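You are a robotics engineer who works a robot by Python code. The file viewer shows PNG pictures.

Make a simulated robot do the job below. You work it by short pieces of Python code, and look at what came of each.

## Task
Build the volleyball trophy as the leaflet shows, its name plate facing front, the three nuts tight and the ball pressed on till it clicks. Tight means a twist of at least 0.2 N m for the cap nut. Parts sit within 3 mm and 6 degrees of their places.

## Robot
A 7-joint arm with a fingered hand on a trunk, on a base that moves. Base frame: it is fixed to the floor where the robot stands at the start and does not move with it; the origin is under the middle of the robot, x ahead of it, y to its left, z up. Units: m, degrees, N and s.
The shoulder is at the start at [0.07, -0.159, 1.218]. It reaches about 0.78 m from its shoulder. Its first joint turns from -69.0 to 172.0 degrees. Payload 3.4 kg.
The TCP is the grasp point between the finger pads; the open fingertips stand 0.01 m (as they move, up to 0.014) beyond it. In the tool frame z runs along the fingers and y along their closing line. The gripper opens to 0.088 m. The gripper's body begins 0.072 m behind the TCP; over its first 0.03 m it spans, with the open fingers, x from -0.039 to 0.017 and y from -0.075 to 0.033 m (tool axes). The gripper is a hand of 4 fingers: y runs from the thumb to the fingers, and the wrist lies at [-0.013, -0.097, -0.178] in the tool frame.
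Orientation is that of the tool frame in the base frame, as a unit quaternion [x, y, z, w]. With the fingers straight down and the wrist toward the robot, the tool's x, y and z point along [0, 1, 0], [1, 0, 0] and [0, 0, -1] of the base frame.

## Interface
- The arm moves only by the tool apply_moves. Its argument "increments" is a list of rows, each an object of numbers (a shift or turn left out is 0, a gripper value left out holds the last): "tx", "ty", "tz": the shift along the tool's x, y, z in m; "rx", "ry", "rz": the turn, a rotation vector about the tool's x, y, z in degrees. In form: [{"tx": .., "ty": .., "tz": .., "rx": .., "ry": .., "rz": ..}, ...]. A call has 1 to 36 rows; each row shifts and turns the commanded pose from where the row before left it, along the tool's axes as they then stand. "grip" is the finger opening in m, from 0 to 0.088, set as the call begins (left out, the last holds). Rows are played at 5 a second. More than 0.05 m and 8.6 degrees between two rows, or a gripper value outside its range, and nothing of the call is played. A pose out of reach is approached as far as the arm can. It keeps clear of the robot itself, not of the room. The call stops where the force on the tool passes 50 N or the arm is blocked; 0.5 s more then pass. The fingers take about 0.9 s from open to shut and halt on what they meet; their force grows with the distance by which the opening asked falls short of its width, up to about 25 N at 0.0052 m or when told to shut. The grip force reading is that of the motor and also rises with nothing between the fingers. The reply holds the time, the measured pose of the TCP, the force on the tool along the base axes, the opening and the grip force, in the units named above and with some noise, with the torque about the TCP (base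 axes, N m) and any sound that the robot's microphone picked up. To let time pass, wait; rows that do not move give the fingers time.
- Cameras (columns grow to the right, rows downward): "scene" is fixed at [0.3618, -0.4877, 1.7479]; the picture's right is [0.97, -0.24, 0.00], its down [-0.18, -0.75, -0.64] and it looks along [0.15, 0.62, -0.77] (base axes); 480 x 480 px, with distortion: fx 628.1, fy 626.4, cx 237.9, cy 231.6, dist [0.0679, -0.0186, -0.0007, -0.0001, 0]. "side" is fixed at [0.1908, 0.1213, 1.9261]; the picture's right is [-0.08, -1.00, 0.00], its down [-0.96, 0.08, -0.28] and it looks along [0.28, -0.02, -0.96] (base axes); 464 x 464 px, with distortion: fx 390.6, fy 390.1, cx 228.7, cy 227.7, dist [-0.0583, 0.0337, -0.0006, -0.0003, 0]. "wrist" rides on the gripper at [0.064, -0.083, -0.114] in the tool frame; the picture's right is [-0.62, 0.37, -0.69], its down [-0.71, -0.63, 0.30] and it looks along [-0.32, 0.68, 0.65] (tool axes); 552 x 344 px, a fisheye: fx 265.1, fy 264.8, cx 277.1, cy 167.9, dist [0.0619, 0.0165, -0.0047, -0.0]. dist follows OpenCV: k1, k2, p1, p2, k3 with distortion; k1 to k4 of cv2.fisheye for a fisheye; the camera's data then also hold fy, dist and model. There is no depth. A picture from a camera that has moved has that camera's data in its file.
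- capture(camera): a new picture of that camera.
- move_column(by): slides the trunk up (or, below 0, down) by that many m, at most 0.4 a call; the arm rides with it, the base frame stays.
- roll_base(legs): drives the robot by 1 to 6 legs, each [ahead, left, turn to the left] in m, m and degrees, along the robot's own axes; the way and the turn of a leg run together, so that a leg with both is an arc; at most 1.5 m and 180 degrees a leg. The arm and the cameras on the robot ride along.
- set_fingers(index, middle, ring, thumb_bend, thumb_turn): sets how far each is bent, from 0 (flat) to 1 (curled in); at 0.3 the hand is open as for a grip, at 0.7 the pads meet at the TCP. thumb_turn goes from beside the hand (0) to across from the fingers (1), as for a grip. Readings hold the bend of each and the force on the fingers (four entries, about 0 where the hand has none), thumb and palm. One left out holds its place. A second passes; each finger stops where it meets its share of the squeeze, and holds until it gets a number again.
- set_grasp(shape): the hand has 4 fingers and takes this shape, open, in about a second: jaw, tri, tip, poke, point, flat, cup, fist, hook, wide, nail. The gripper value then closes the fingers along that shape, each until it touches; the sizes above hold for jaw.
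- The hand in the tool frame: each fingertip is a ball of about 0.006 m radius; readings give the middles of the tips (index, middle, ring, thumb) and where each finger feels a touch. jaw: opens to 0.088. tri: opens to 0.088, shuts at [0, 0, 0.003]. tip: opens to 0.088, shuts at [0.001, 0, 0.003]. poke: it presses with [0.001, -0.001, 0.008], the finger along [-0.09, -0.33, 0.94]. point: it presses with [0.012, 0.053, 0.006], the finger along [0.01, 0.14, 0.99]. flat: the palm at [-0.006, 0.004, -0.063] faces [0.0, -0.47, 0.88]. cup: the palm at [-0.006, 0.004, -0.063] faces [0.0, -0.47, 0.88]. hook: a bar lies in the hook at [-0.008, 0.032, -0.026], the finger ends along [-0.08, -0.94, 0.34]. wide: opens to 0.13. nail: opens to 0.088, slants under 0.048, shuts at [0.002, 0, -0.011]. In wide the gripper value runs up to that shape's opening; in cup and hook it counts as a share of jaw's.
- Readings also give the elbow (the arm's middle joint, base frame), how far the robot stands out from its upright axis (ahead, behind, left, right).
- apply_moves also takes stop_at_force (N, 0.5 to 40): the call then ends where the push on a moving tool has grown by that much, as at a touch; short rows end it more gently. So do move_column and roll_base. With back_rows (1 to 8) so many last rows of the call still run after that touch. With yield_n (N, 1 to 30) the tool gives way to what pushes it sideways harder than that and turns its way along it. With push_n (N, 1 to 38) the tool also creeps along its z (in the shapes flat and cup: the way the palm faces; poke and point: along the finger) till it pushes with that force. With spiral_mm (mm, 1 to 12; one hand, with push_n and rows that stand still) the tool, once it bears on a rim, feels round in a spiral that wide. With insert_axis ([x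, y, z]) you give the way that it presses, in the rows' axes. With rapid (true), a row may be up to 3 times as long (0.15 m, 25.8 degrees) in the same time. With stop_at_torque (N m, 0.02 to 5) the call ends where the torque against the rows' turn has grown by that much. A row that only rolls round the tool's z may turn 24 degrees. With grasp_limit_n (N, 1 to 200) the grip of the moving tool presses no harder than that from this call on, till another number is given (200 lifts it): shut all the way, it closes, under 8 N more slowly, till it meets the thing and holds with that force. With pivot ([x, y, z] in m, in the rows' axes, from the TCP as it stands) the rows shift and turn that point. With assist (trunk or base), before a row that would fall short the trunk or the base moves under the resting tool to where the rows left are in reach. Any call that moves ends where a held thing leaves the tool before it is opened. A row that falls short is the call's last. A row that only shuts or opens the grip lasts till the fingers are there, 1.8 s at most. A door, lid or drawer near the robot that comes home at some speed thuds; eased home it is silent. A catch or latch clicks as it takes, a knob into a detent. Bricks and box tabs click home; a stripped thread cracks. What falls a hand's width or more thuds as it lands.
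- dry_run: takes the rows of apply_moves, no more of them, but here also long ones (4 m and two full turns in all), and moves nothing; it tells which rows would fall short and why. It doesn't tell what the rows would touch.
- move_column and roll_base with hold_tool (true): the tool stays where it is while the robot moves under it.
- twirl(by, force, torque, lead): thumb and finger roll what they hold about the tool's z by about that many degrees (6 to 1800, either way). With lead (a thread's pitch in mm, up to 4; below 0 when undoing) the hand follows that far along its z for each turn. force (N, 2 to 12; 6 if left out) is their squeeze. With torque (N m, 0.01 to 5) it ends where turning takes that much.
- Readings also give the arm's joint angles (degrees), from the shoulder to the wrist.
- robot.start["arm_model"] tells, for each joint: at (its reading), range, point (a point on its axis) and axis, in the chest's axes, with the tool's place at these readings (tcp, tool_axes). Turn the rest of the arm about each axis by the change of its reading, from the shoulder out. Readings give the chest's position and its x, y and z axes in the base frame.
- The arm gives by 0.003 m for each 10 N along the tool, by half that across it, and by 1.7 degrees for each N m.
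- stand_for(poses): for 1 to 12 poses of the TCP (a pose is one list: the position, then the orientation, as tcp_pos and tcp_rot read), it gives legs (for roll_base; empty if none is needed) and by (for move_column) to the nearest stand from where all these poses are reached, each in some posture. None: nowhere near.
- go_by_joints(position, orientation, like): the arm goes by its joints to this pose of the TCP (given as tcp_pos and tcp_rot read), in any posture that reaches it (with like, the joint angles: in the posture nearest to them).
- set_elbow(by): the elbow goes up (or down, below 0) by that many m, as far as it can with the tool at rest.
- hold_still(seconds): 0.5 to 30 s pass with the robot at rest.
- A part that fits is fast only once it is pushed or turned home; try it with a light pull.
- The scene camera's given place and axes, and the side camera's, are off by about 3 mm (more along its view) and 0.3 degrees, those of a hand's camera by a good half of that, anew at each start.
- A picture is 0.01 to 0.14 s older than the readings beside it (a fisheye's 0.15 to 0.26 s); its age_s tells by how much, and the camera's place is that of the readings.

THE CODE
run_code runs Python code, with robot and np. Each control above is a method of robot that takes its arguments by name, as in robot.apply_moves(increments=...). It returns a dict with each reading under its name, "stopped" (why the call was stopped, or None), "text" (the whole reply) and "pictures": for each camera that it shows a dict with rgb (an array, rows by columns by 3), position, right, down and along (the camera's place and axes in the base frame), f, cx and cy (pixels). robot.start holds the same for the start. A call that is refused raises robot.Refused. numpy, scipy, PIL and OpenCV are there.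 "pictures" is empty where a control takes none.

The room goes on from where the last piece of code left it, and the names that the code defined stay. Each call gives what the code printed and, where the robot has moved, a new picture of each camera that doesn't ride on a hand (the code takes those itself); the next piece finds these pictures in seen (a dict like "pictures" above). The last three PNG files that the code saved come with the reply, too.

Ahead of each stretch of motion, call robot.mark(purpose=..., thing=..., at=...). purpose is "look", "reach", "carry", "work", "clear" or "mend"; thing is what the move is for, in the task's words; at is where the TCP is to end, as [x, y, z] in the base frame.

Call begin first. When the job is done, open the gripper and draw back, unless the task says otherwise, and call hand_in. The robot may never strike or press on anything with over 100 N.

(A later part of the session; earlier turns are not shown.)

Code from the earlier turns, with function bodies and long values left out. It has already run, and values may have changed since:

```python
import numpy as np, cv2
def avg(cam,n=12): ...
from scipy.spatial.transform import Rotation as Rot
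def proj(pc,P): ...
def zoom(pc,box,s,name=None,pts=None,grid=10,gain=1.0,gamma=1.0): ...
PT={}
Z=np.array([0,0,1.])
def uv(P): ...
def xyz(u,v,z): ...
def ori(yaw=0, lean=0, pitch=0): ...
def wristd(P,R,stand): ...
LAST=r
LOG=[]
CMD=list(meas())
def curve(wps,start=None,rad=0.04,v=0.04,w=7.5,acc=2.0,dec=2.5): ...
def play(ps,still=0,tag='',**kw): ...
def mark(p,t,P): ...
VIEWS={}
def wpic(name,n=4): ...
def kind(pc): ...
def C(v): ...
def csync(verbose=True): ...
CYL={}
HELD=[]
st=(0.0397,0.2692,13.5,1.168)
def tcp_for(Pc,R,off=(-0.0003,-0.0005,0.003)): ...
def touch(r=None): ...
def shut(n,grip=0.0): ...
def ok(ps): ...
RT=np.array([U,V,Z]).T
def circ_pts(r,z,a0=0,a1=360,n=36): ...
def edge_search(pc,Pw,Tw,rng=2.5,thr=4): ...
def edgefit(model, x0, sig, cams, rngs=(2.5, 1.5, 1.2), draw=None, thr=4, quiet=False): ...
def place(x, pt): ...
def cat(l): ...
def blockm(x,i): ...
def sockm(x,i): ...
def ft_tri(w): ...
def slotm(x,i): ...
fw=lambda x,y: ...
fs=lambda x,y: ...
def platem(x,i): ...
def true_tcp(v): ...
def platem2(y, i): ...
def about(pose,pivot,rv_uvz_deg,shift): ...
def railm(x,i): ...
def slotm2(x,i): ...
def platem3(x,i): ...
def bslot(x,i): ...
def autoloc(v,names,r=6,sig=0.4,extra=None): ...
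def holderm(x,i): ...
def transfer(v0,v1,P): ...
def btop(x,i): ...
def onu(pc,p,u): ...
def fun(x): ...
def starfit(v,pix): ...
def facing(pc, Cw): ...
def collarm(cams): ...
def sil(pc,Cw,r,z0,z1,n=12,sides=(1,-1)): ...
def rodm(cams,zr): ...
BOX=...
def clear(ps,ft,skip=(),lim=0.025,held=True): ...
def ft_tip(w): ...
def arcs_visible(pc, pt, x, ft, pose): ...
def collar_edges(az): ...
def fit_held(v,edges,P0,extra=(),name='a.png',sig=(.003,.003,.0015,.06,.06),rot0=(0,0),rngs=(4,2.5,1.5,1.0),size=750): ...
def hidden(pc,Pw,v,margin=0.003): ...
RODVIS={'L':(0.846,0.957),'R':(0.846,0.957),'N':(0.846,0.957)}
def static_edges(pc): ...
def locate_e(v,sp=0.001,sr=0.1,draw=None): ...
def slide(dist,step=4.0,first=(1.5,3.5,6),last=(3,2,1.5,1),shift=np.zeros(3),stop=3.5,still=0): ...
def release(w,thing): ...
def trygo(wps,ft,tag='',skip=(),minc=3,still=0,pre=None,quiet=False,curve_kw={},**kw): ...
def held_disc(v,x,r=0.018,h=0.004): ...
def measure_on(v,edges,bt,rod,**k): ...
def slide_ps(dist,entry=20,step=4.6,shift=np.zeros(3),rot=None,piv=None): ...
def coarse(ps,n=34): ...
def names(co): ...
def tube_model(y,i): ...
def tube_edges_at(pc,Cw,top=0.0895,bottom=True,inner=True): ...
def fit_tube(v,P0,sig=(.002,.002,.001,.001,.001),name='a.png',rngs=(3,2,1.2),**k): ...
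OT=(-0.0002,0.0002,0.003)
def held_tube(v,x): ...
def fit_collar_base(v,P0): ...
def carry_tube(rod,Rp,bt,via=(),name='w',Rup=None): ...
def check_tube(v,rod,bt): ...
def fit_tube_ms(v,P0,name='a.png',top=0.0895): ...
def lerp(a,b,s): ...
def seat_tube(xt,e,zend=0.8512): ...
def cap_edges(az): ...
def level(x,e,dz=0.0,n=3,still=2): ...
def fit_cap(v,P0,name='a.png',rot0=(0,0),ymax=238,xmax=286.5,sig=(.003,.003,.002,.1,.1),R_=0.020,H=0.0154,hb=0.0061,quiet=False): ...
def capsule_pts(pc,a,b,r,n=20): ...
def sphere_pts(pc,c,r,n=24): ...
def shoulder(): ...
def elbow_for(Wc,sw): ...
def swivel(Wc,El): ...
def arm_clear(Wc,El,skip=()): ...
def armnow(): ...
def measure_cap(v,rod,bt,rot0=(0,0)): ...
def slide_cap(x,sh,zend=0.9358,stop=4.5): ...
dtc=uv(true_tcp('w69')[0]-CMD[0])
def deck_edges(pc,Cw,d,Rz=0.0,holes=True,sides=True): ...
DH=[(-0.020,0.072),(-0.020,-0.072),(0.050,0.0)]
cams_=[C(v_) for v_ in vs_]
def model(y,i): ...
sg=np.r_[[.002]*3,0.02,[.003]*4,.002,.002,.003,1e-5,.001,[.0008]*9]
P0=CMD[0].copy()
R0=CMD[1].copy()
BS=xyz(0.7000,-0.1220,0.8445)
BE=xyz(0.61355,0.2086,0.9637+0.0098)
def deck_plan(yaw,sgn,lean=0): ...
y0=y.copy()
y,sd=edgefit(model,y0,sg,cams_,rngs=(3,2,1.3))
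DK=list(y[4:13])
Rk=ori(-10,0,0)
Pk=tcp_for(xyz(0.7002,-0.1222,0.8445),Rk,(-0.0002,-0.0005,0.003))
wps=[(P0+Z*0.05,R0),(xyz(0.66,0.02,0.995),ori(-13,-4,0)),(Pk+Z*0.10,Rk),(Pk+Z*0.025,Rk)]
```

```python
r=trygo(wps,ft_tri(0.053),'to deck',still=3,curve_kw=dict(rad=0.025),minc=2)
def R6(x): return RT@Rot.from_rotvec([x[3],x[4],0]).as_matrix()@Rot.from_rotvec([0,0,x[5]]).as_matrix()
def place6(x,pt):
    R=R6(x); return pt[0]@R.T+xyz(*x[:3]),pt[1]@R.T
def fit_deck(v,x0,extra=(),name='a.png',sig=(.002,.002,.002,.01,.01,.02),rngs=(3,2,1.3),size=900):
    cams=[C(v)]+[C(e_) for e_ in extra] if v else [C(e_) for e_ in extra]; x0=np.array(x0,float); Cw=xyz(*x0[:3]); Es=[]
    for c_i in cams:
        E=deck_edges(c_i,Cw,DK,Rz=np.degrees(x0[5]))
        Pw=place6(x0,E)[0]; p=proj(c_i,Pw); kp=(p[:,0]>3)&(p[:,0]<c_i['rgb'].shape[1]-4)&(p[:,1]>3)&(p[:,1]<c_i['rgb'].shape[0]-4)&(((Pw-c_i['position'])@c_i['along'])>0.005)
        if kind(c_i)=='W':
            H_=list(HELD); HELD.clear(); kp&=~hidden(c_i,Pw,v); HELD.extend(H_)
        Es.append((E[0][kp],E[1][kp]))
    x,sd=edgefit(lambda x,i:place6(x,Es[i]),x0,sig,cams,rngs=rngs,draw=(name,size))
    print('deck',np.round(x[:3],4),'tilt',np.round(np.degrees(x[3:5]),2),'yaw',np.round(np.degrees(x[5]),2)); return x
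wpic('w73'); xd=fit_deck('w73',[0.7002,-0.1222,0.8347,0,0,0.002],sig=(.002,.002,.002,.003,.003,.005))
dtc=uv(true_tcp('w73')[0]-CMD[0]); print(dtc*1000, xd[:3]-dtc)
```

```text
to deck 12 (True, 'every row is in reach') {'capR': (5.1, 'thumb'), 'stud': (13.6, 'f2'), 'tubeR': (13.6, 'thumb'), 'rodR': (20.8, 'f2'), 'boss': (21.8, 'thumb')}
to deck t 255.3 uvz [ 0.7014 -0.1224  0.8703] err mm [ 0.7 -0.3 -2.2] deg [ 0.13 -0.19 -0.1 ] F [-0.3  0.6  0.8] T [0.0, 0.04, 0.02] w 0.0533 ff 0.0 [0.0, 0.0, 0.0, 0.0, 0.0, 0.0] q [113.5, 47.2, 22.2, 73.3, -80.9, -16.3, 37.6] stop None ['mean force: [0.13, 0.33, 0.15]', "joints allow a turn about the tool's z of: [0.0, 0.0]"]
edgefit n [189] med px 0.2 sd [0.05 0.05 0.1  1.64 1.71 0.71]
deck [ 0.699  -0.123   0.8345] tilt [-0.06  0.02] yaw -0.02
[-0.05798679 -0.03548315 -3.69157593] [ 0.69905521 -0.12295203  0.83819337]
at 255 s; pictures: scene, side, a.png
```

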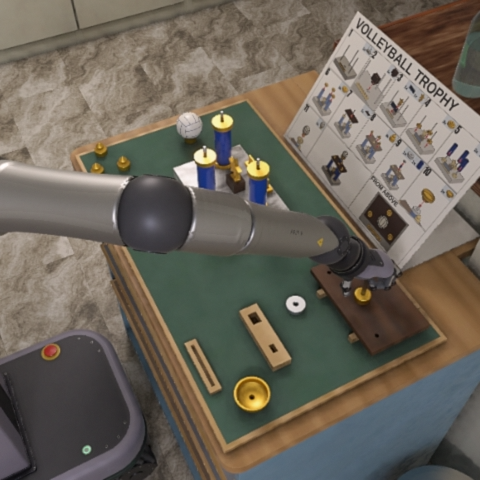

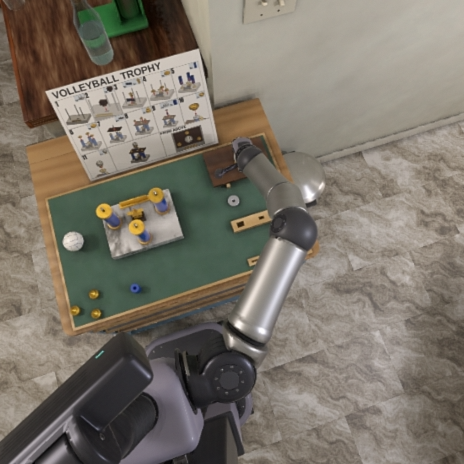

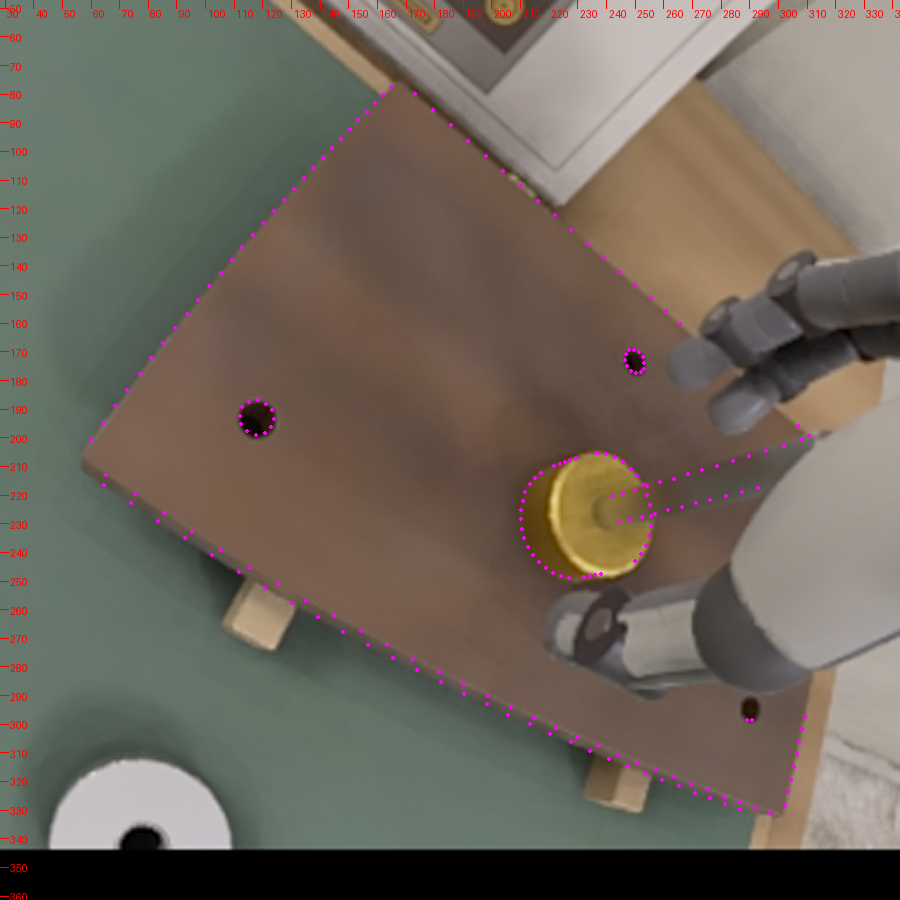

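```python
print(LAST['text']); print(uv(CMD[0])); csync(); print(uv(CMD[0]))
print([ (l['time'],l['chest position'][2]) for l in LOG[-12:]])
for rz in (10,-10,40,-40): print(rz,robot.dry_run(increments=[dict(rz=rz)])['text'].split('\n')[0])
print(robot.dry_run(increments=[dict(tz=0.022)])['text'])
```

```text
time: 255.3
tcp_pos: [0.7106, 0.0447, 0.8703]
tcp_rot: [0.686, 0.728, 0.002, 0.0]
contact_force: [-0.4, 0.5, 0.8]
mean force: [0.13, 0.33, 0.15]
ft_torque: [0.0, 0.04, 0.02]
gripper_width: 0.0533
finger_force: 0.0
shape: tri
bend: [0.46, 0.46, 0.95, 0.46, 0.99]
finger forces: [0.0, 0.0, 0.0, 0.0, 0.0, 0.0]
fingertips: [[0.0079, 0.0325, 0.0026], [-0.0064, 0.0327, 0.0031], [-0.0198, -0.0062, -0.0459], [0.0002, -0.0345, 0.0024]]
joint angles: [113.5, 47.2, 22.2, 73.3, -80.9, -16.3, 37.6]
elbow: [0.3749, -0.0144, 1.2202]
joints allow a turn about the tool's z of: [0.0, 0.0]
trunk travel left (down, up): [-0.79, 0.05]
robot x, y, heading: [0.0397, 0.2692, 13.5]
stands out: [0.657, 0.251, 0.257, 0.438]
chest position: [0.0399, 0.2661, 1.1658]
chest axes: [[0.9719, 0.2355, -0.0007], [-0.2355, 0.9719, 0.0016], [0.0011, -0.0014, 1.0]]
[ 0.70072713 -0.12208986  0.8725    ]
csync [-0.4 -1.  -1.2] [-0.08  0.06  0.02] 0.001 20
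[ 0.7003396  -0.12311942  0.87130191]
[(225.6, 1.1754), (228.8, 1.167), (229.7, 1.167), (233.9, 1.167), (235.2, 1.167), (239.4, 1.1668), (240.7, 1.1668), (242.1, 1.1668), (245.5, 1.1669), (250.2, 1.1669), (251.5, 1.1669), (255.3, 1.1658)]
10 every row is in reach
-10 every row is in reach
40 every row is in reach
-40 every row is in reach
every row is in reach
fingertips at the last pose, as now bent (base frame): [[0.741, 0.054, 0.846], [0.742, 0.039, 0.846], [0.705, 0.023, 0.895], [0.676, 0.042, 0.846]]
at 255 s; pictures: scene, side
```

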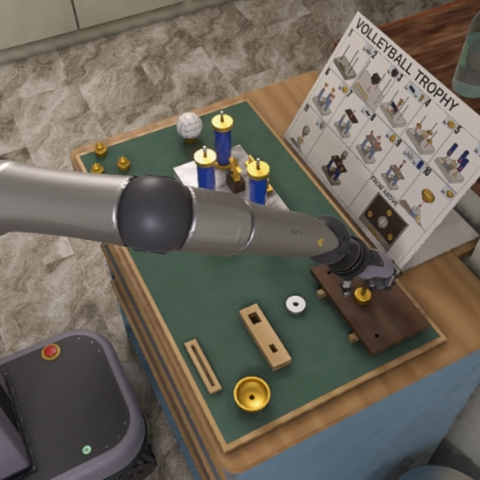

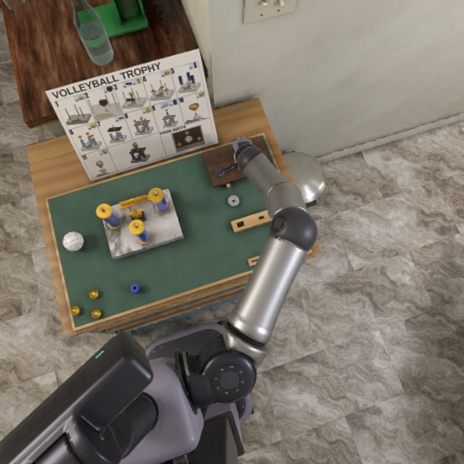

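```python
Pn=CMD[0]+xyz(-0.0012,-0.0008,0)
ps=[(Pn-Z*z/1000,CMD[1]) for z in (3,8,13,16.5,19,20.5,21.3)]
r=play(ps,still=1,tag='down',stop_at_force=3.0,grip=0.042)
wpic('w74'); xd=fit_deck('w74',[0.6995,-0.1228,0.8347,0,0,0.0],sig=(.002,.002,.002,.003,.003,.005))
Pt,Rt_=true_tcp('w74'); print(np.round(Rt_.T@(xyz(*xd[:3])-Pt),4),LAST['fingertips'])
```

```text
down t 257.0 uvz [ 0.6996 -0.1236  0.8505] err mm [0.4 0.3 0.5] deg [ 0.2  -0.25 -0.12] F [-0.  -0.5  0.4] T [0.03, 0.03, -0.02] w 0.0417 ff 0.1 [0.1, 0.0, 0.0, 0.1, 0.0, 0.0] q [110.0, 46.0, 21.9, 71.3, -80.9, -13.6, 38.7] stop None ["joints allow a turn about the tool's z of: [0.0, 0.0]"]
edgefit n [170] med px 0.19 sd [0.04 0.05 0.09 1.48 1.55 0.6 ]
deck [ 0.6994 -0.1236  0.8345] tilt [-0.02 -0.08] yaw 0.02
[0.0001 0.     0.0159] [[0.0068, 0.0272, 0.0029], [-0.0078, 0.0272, 0.0034], [-0.0209, -0.0056, -0.047], [-0.0003, -0.0283, 0.0031]]
at 257 s; pictures: scene, side, a.png
```

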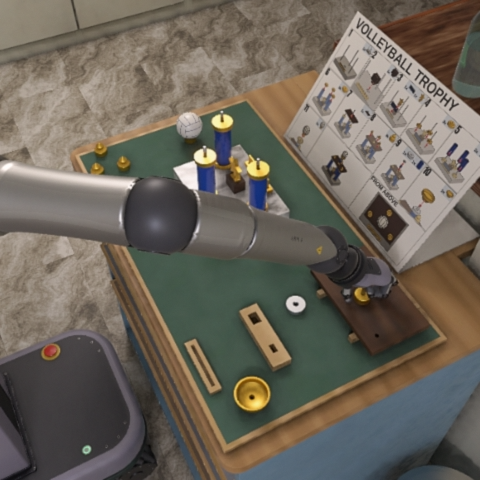

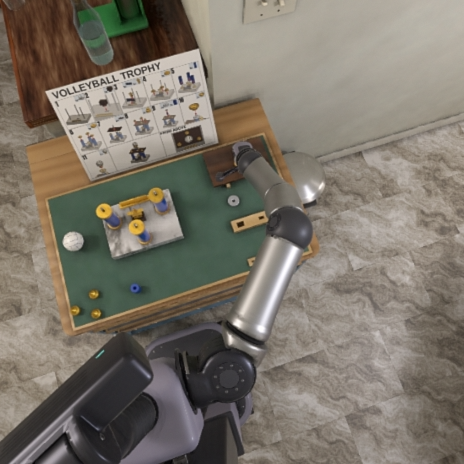

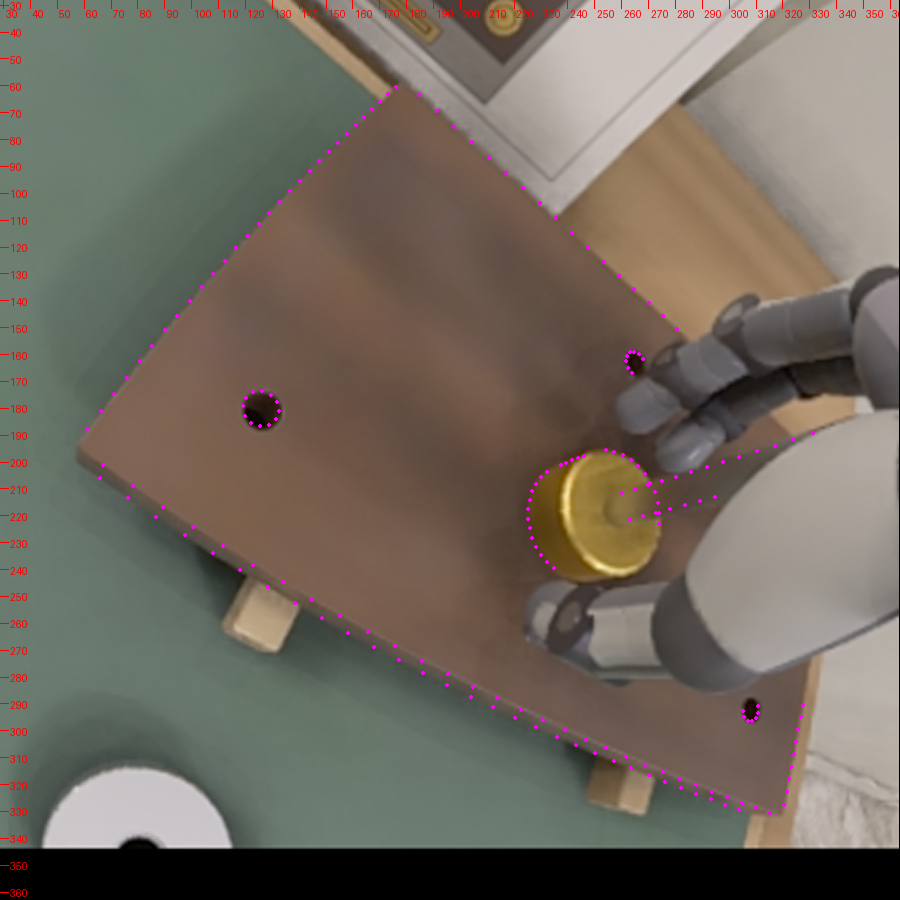

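```python
ps=[(CMD[0]-Z*z/1000,CMD[1]) for z in (1.5,3,4,4.5)]
r=play(ps,still=2,tag='down',stop_at_force=2.5)
wpic('w75'); xd=fit_deck('w75',[0.6995,-0.1228,0.8347,0,0,0.0],sig=(.002,.002,.002,.003,.003,.005))
Pt,Rt_=true_tcp('w75'); print(np.round(Rt_.T@(xyz(*xd[:3])-Pt),4),LAST['fingertips'])
```

```text
down t 258.4 uvz [ 0.6994 -0.1238  0.8458] err mm [0.3 0.1 0.3] deg [ 0.2  -0.25 -0.12] F [ 0.2 -0.  -0.2] T [-0.01, 0.03, -0.02] w 0.0417 ff 0.1 [0.0, 0.1, 0.0, 0.0, 0.0, 0.0] q [109.3, 45.6, 21.7, 71.0, -81.1, -12.9, 39.3] stop None ['mean force: [-0.09, 0.0, 0.14]', "joints allow a turn about the tool's z of: [0.0, 0.0]"]
edgefit n [177] med px 0.2 sd [0.04 0.04 0.09 1.51 1.62 0.63]
deck [ 0.7001 -0.1224  0.8345] tilt [-0.11 -0.05] yaw 0.02
[0.0005 0.0004 0.0105] [[0.0068, 0.0272, 0.0029], [-0.0078, 0.0272, 0.0034], [-0.0209, -0.0056, -0.047], [-0.0003, -0.0283, 0.0031]]
at 258 s; pictures: scene, side, a.png
```

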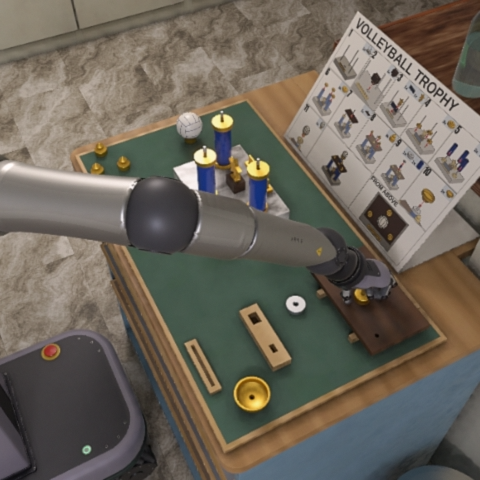

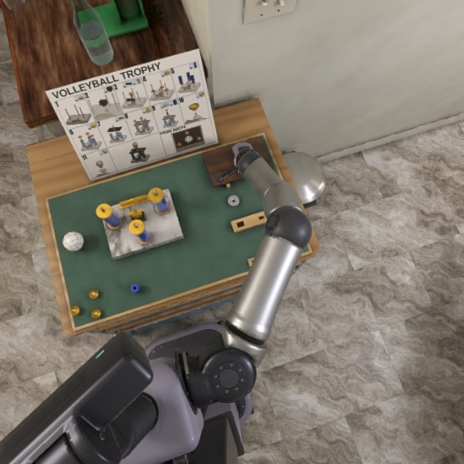

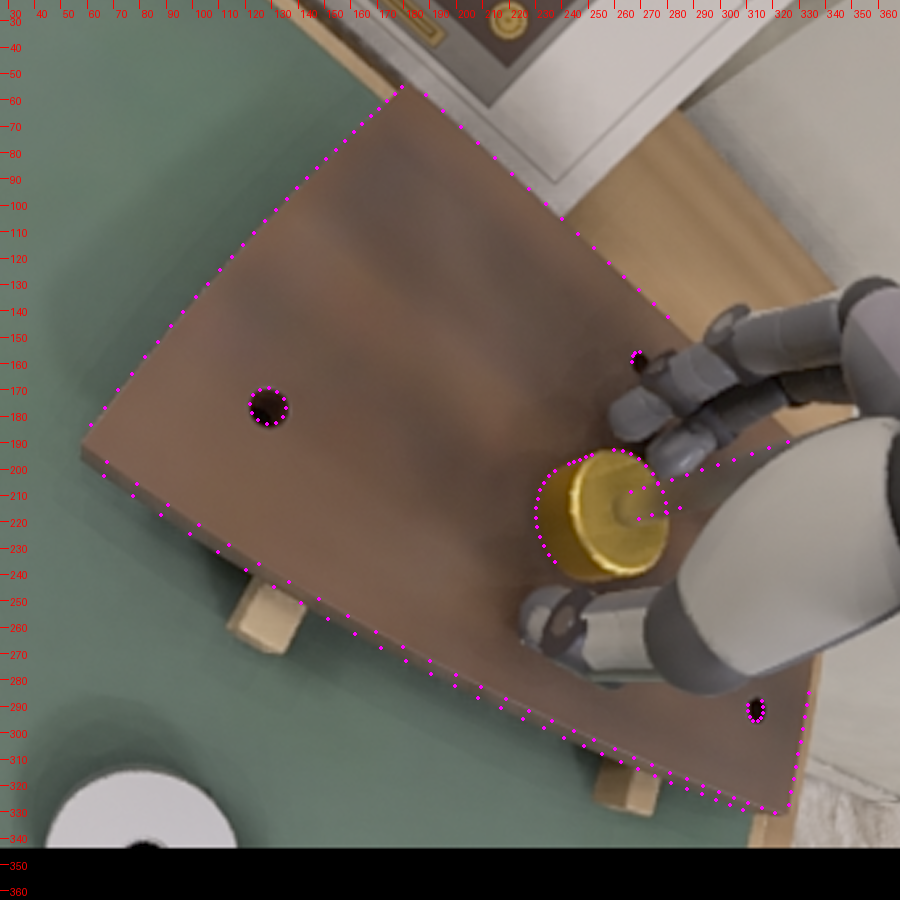

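```python
r=shut(12)
wpic('w76'); xd=fit_deck('w76',xd,name='b.png',size=500)
Pt,Rt_=true_tcp('w76'); print(np.round(Rt_.T@(xyz(*xd[:3])-Pt),4))
assert LAST['finger_force']>7
mark('carry','wooden deck',xyz(0.6136,0.2086,0.975))
ps=[(CMD[0]+Z*z/1000,CMD[1]) for z in (1.5,4,7,9)]
r=play(ps,still=3,tag='lift')
wpic('w77'); xd=fit_deck('w77',xd+[0,0,0.008,0,0,0],sig=(.003,.003,.003,.05,.05,.03),rngs=(6,4,2.5,1.3))
Pt,Rt_=true_tcp('w77'); print(np.round(Rt_.T@(xyz(*xd[:3])-Pt),4),LAST['fingertips'])
```

```text
shut t 259.8 uvz [ 0.6998 -0.1237  0.846 ] err mm [0.6 0.2 0.5] deg [ 0.2  -0.25 -0.12] F [-0.5  0.4  0. ] T [0.0, 0.02, 0.02] w 0.0206 ff 8.6 [3.0, 1.5, 0.0, 0.1, 4.2, 0.0] q [109.3, 45.6, 21.7, 70.9, -81.0, -13.0, 39.3] stop None ['mean force: [0.16, -0.12, 0.33]', 'touch: [[0.0056, 0.0114, 0.0044], [-0.0052, 0.0122, 0.0034], -, [0.0003, -0.0155, 0.003]]', "joints allow a turn about the tool's z of: [0.0, 0.0]"]
[[0.0067, 0.0157, 0.0043], [-0.0081, 0.0153, 0.0034], [-0.0209, -0.0056, -0.047], [0.0001, -0.0192, 0.0029]]
edgefit n [169] med px 0.18 sd [0.04 0.04 0.09 1.6  1.72 0.65]
deck [ 0.6999 -0.1225  0.8342] tilt [-0.2  -0.02] yaw 0.03
[ 0.0001 -0.      0.011 ]
lift t 261.7 uvz [ 0.6991 -0.1226  0.8549] err mm [-0.   1.3  0.4] deg [ 0.24 -0.1  -0.12] F [ 0.1  0.1 -2.3] T [-0.01, 0.02, -0.02] w 0.0186 ff 12.2 [6.6, 5.1, 0.0, 0.0, 11.7, 0.1] q [111.0, 46.1, 21.5, 71.9, -80.7, -14.0, 38.5] stop None ['mean force: [0.11, 0.35, -1.87]', 'touch: [[0.0072, 0.0124, 0.004], [-0.0062, 0.0126, 0.003], -, [-0.0004, -0.014, 0.0028]]', "joints allow a turn about the tool's z of: [0.0, 0.0]"]
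edgefit n [178] med px 0.2 sd [0.04 0.05 0.1  1.8  1.88 0.69]
deck [ 0.7002 -0.1236  0.8445] tilt [-1.41  1.15] yaw 2.01
[0.0003 0.0005 0.0112] [[0.008, 0.0156, 0.0041], [-0.0067, 0.0162, 0.0028], [-0.0212, -0.0036, -0.0551], [-0.0001, -0.0167, 0.0036]]
at 262 s; pictures: scene, side, b.png, a.png
```

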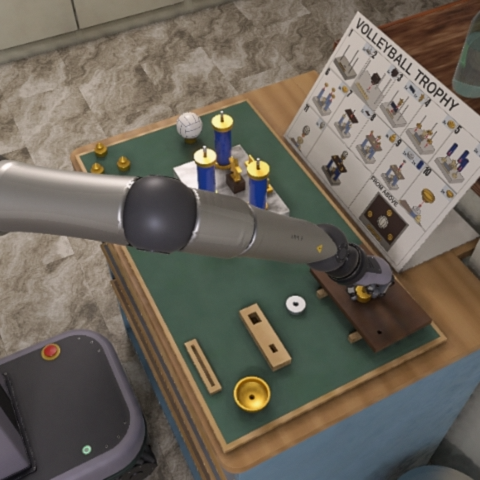

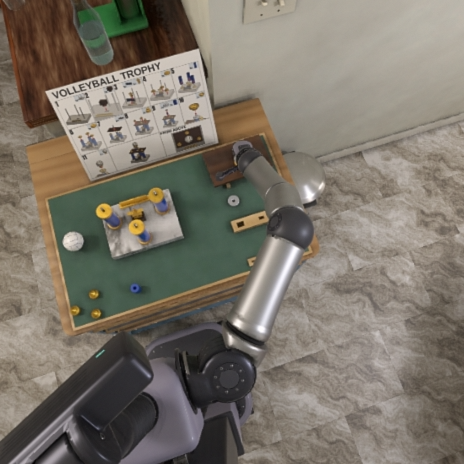

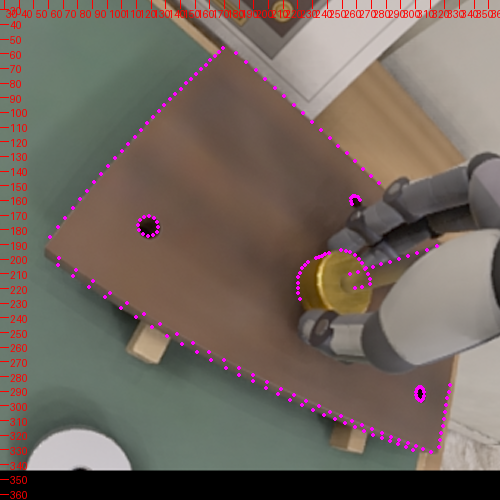

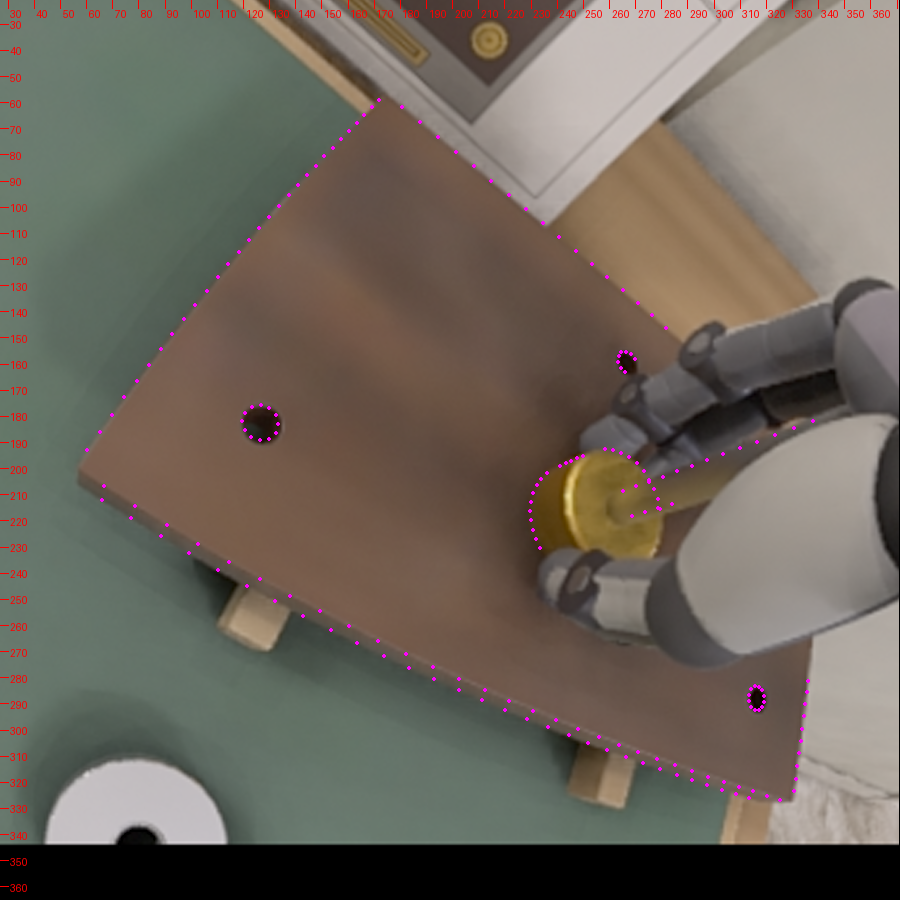

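```python
def held_deck(v,x):
    Pt,Rt_=true_tcp(v); bt=Rt_.T@(xyz(*x[:3])-Pt); Rd=Rt_.T@R6(x); pts=[]
    for a in np.linspace(DK[0],DK[1],13):
        for b in np.linspace(DK[2],DK[3],20):
            pts.append((bt+Rd@np.array([a,b,-0.006]),0.006))
    HELD[:]=pts; return bt,Rd
def tool_for_deck(x,bt,Rd):
    R=R6(x)@Rd.T; return xyz(*x[:3])-R@bt,R
bt,Rd=held_deck('w77',xd)
for k_ in ('stud','boss'): CYL.pop(k_)
BOX['deck']=(0.645,0.78,-0.185,-0.06,0.81,0.8235)
DT=np.array([0.61355,0.2086]); 
def dpose(u_,v_,z_,yaw): return tool_for_deck(np.array([u_,v_,z_,0,0,np.radians(yaw)]),bt,Rd)
wps=[dpose(0.70,-0.123,0.885,3),dpose(0.69,-0.11,0.96,25),dpose(0.665,-0.05,1.008,70),dpose(0.64,0.06,1.015,118),dpose(0.62,0.16,1.015,158),dpose(*DT,1.012,180),dpose(*DT,1.000,180)]
ps=curve(wps,rad=0.03,w=6.5,acc=3,dec=3); print(len(ps),ok(ps[:35]+[dpose(*DT,0.963,180)]),clear(ps,ft_tri(0.02)))
```

```text
32 (True, 'every row is in reach') {'deck': (11.6, 'held'), 'rodL': (13.1, 'held'), 'rodR': (13.1, 'held'), 'rodN': (13.1, 'held'), 'rimF': (24.6, 'held')}
at 262 s; pictures: scene, side
```

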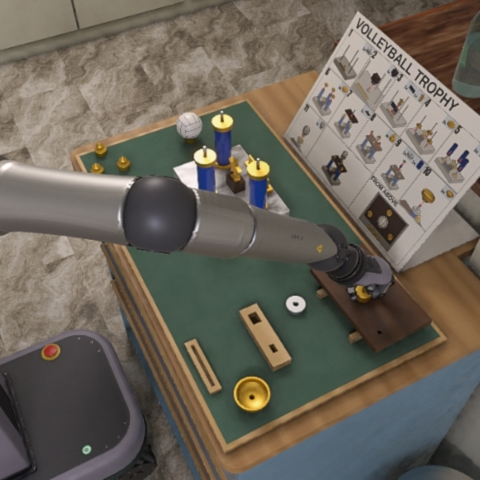

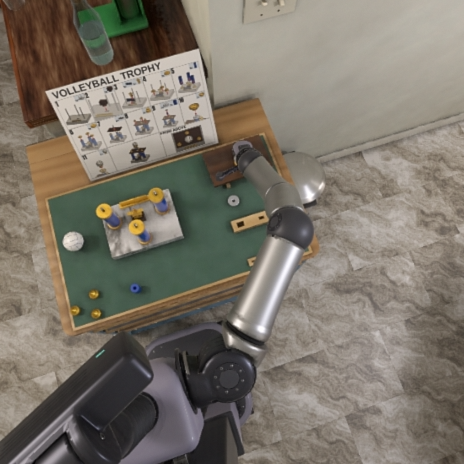

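```python
r=play(ps,still=4,tag='carry deck')
wpic('w78',6); S2=avg('scene',8); D2=avg('side',8); VIEWS['s78']=S2; VIEWS['d78']=D2
w_=VIEWS.pop('w78'); VIEWS['w78']=w_
zoom(C('w78'),(0,0,460,344),3,'b.png',pts=static_edges(C('w78'))[0],gamma=0.7,grid=20)
xd=fit_deck('w78',[*DT,1.0,0,0,np.pi],sig=(.003,.003,.003,.06,.06,.06),rngs=(7,4,2.5,1.3))
Pt,Rt_=true_tcp('w78'); print(np.round(Rt_.T@(xyz(*xd[:3])-Pt),4),LAST['fingertips'])
```

```text
carry deck t 269.0 uvz [0.6158 0.2114 1.0112] err mm [1.4 2.4 0. ] deg [ 0.21  0.21 -0.19] F [-0.1  0.6 -2.2] T [0.01, -0.03, 0.0] w 0.0196 ff 11.8 [7.1, 6.0, 0.0, 0.1, 11.6, 0.1] q [98.9, 7.3, 69.9, 39.6, -43.9, -113.7, -132.8] stop None ['mean force: [0.16, 0.06, -1.9]', 'touch: [[0.0062, 0.0125, 0.004], [-0.0054, 0.0119, 0.003], -, [0.0004, -0.014, 0.0027]]', "joints allow a turn about the tool's z of: [170.0, -30.0]"]
edgefit n [182] med px 0.32 sd [0.06 0.05 0.1  1.72 1.94 0.87]
deck [0.6151 0.2104 0.9994] tilt [ 1.8  -1.07] yaw 178.95
[-0.0006  0.0004  0.0114] [[0.0067, 0.0156, 0.0043], [-0.0067, 0.0162, 0.0028], [-0.0212, -0.0036, -0.0551], [-0.0002, -0.0166, 0.0016]]
at 269 s; pictures: scene, side, b.png, a.png
```

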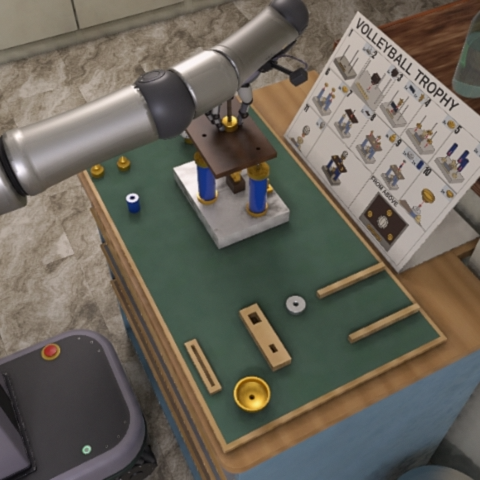

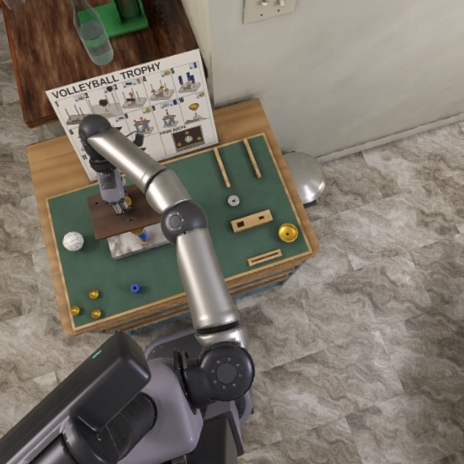

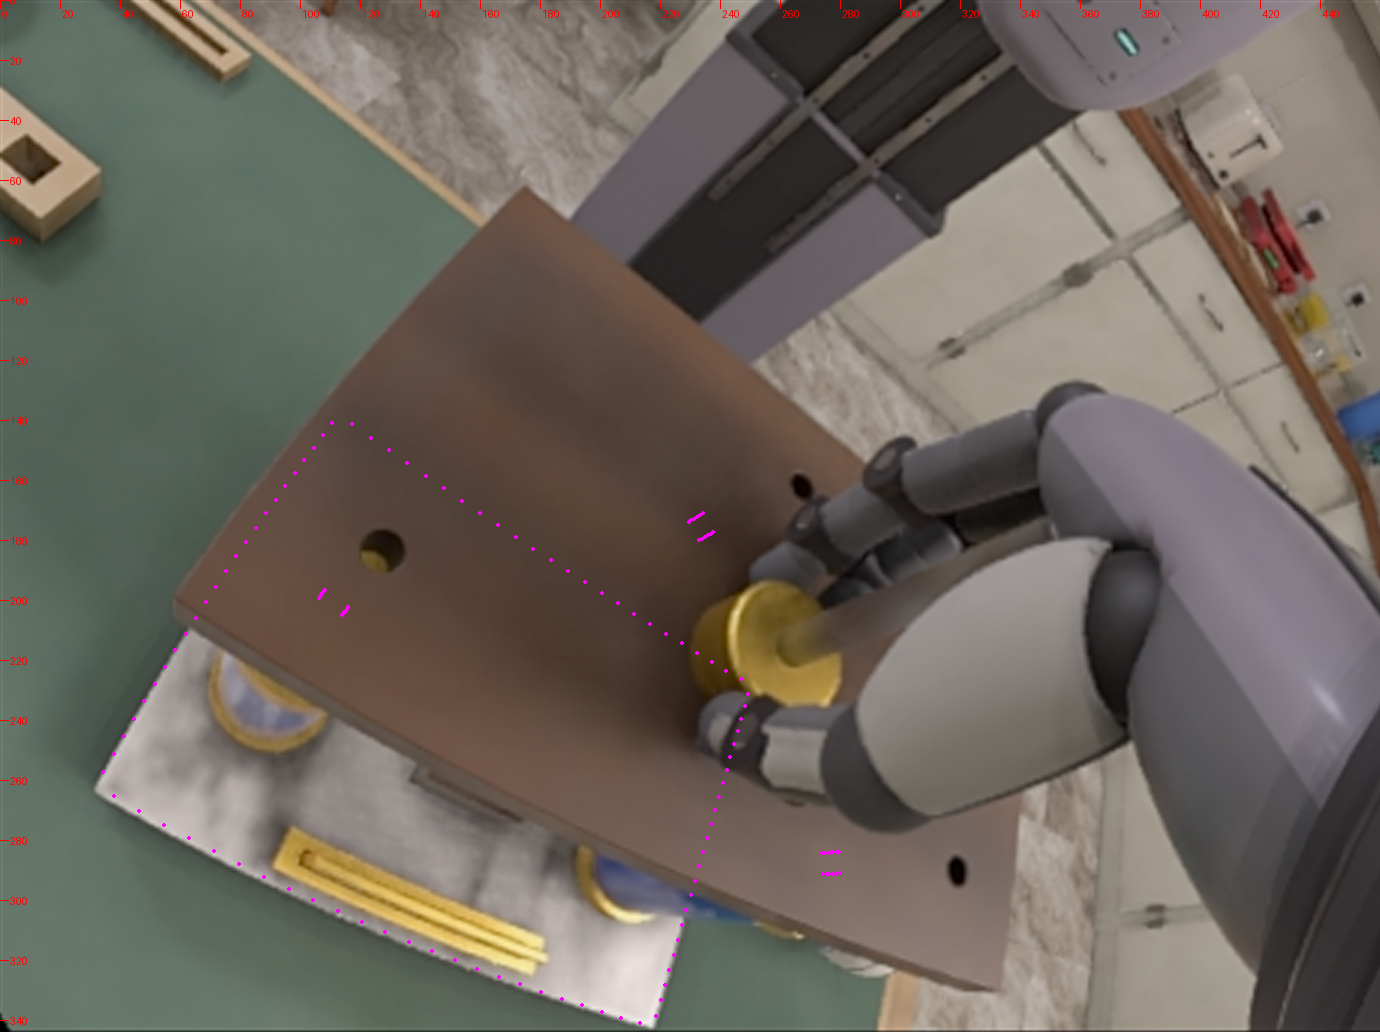

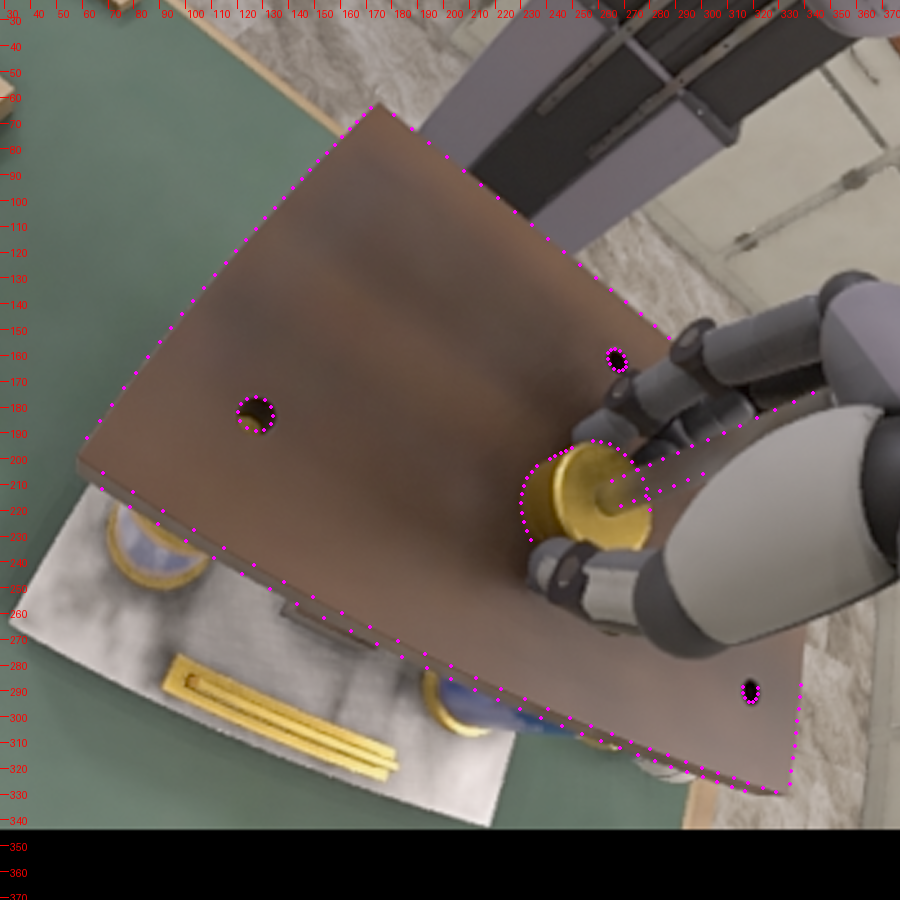

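```python
bt,Rd=held_deck('w78',xd)
RV=dict(RODVIS); RODVIS.clear()
locate_e('w78'); xd=fit_deck('w78',xd,sig=(.003,.003,.003,.06,.06,.06),rngs=(3,2,1.3),name='c.png',size=500)
xs=fit_deck(None,xd,extra=('s78','d78'),sig=(.003,.003,.003,.06,.06,.06),rngs=(2,1.5,1.0),size=700)
def hole_err(x):
    out=[]
    for h,k_ in zip(DH,('rodR','rodL','rodN')):
        p=uv(xyz(*x[:3])+R6(x)@np.array([h[0],h[1],-DK[4]])); out.append((k_,np.round((p[:2]-uv(PT[k_])[:2])*1000,2).tolist(),round(float(p[2]),4)))
    return out
print(hole_err(xd)); print(hole_err(xs))
```

```text
locate_e w78 36 med 0.09 [ 0.5 -0.1  0.1] [-0.03  0.22  0.36] tcp-cmd [1.  1.6 0.2]
edgefit n [180] med px 0.31 sd [0.05 0.06 0.11 1.95 2.25 0.79]
deck [0.6147 0.211  0.9999] tilt [ 1.83 -0.71] yaw 178.66
edgefit n [205, 180] med px 0.17 sd [0.13 0.16 0.24 2.22 2.7  1.54]
deck [0.6148 0.2104 0.9993] tilt [ 1.12 -1.01] yaw 178.89
[('rodR', [-0.49, 1.9], 0.9865), ('rodL', [3.16, 2.39], 0.9912), ('rodN', [1.5, 4.0], 0.988)]
[('rodR', [-0.12, 1.24], 0.9869), ('rodL', [2.94, 1.78], 0.9898), ('rodN', [1.58, 3.08], 0.9872)]
at 269 s; pictures: c.png, a.png
```

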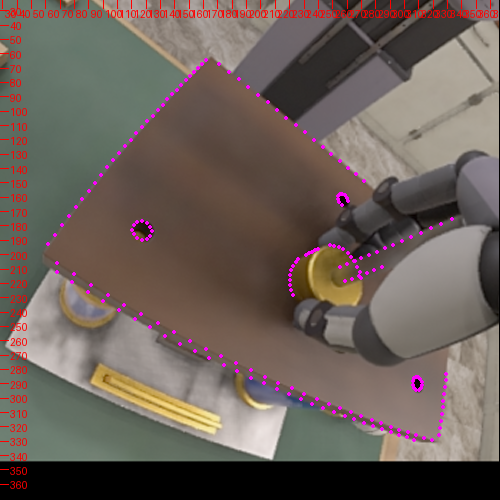

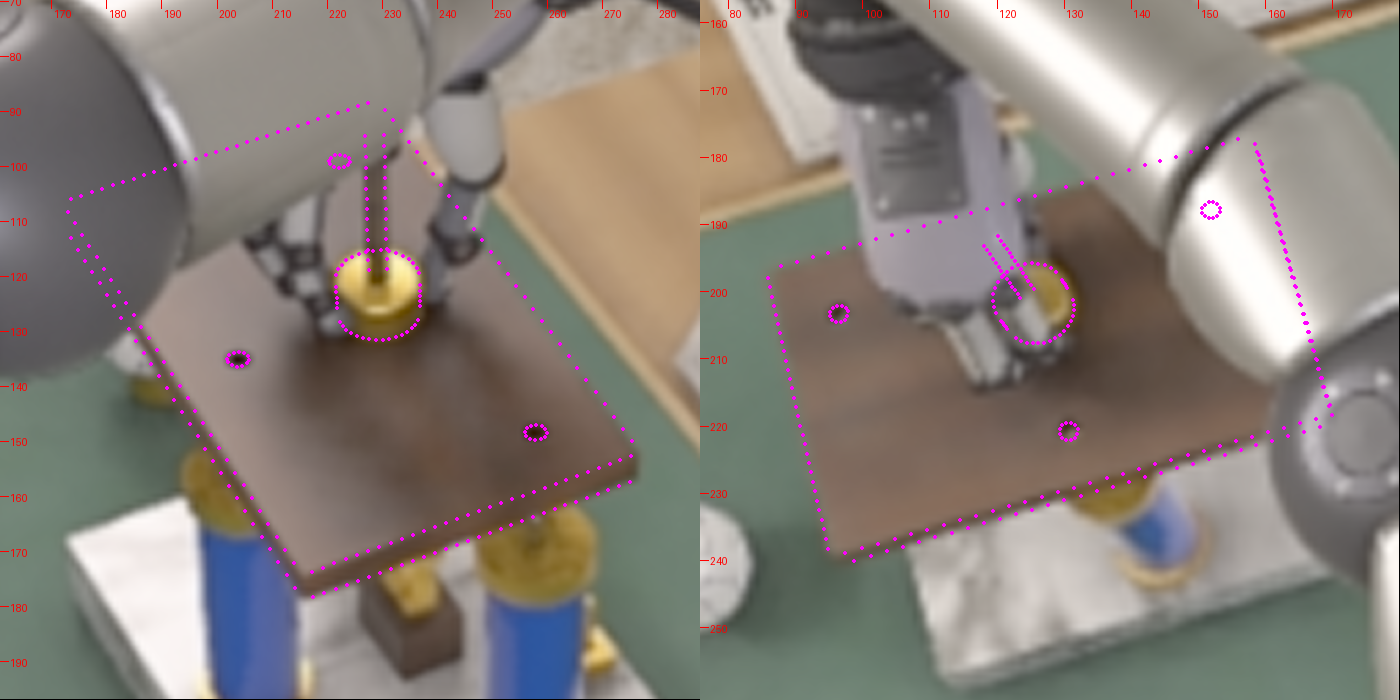

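```python
def deck_corr(x,z,yaw=180.0,gain=1.0):
    Rn=R6(np.r_[0,0,0,0,0,np.radians(yaw)]); Q=Rn@R6(x).T; piv=xyz(*x[:3]); tgt=xyz(*DT,z)
    return (tgt+Q@(CMD[0]-piv),Q@CMD[1])
def measure_deck(n,x0,size=700):
    S_=avg('scene',8); D_=avg('side',8); VIEWS['s'+n]=S_; VIEWS['d'+n]=D_; wpic('w'+n,6); locate_e('w'+n)
    xd=fit_deck('w'+n,x0,sig=(.003,.003,.003,.06,.06,.06),rngs=(4,2.5,1.3),name='b.png',size=900)
    xs=fit_deck(None,xd,extra=('s'+n,'d'+n),sig=(.003,.003,.003,.06,.06,.06),rngs=(2,1.5,1.0),size=size)
    print(hole_err(xd)); print(hole_err(xs)); return xd,xs
xm=(xd+xs)/2; t=deck_corr(xm,0.9890); a=(CMD[0].copy(),CMD[1].copy())
ps=[lerp(a,t,s) for s in (0.2,0.55,0.85,1.0)]; g=ok(ps+[(t[0]-Z*0.026,t[1])]); print(g); assert g[0]
r=play(ps,still=3,tag='level deck')
xd,xs=measure_deck('79',np.r_[DT,0.989,0,0,np.pi])
```

```text
(True, 'every row is in reach')
level deck t 270.5 uvz [0.616  0.2097 1.0016] err mm [2.6 2.4 1. ] deg [ 0.14  0.16 -0.03] F [ 0.3  0.9 -2.8] T [-0.01, -0.04, 0.0] w 0.0196 ff 12.8 [7.4, 5.1, 0.0, 0.0, 11.2, 0.1] q [97.7, 5.7, 68.7, 37.5, -44.9, -114.8, -134.3] stop None ['mean force: [0.1, 0.14, -2.1]', 'touch: [[0.0062, 0.0133, 0.004], [-0.0061, 0.0123, 0.0037], -, [-0.0002, -0.0136, 0.0035]]', "joints allow a turn about the tool's z of: [170.0, -30.0]"]
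locate_e w79 31 med 0.09 [ 1.  -0.1  0.3] [-0.02  0.06  0.53] tcp-cmd [1.  1.7 1. ]
edgefit n [174] med px 0.22 sd [0.05 0.05 0.1  1.94 1.9  0.7 ]
deck [0.6135 0.2087 0.9899] tilt [0.   0.23] yaw 178.33
edgefit n [226, 180] med px 0.21 sd [0.15 0.21 0.29 2.07 2.84 1.59]
deck [0.6136 0.2075 0.9896] tilt [-0.21  0.24] yaw 178.6
[('rodR', [-2.32, -0.83], 0.9785), ('rodL', [2.17, -0.29], 0.9785), ('rodN', [0.11, 1.68], 0.9788)]
[('rodR', [-1.88, -1.99], 0.9785), ('rodL', [1.94, -1.44], 0.978), ('rodN', [0.2, 0.2], 0.9785)]
at 271 s; pictures: scene, side, b.png, a.png
```

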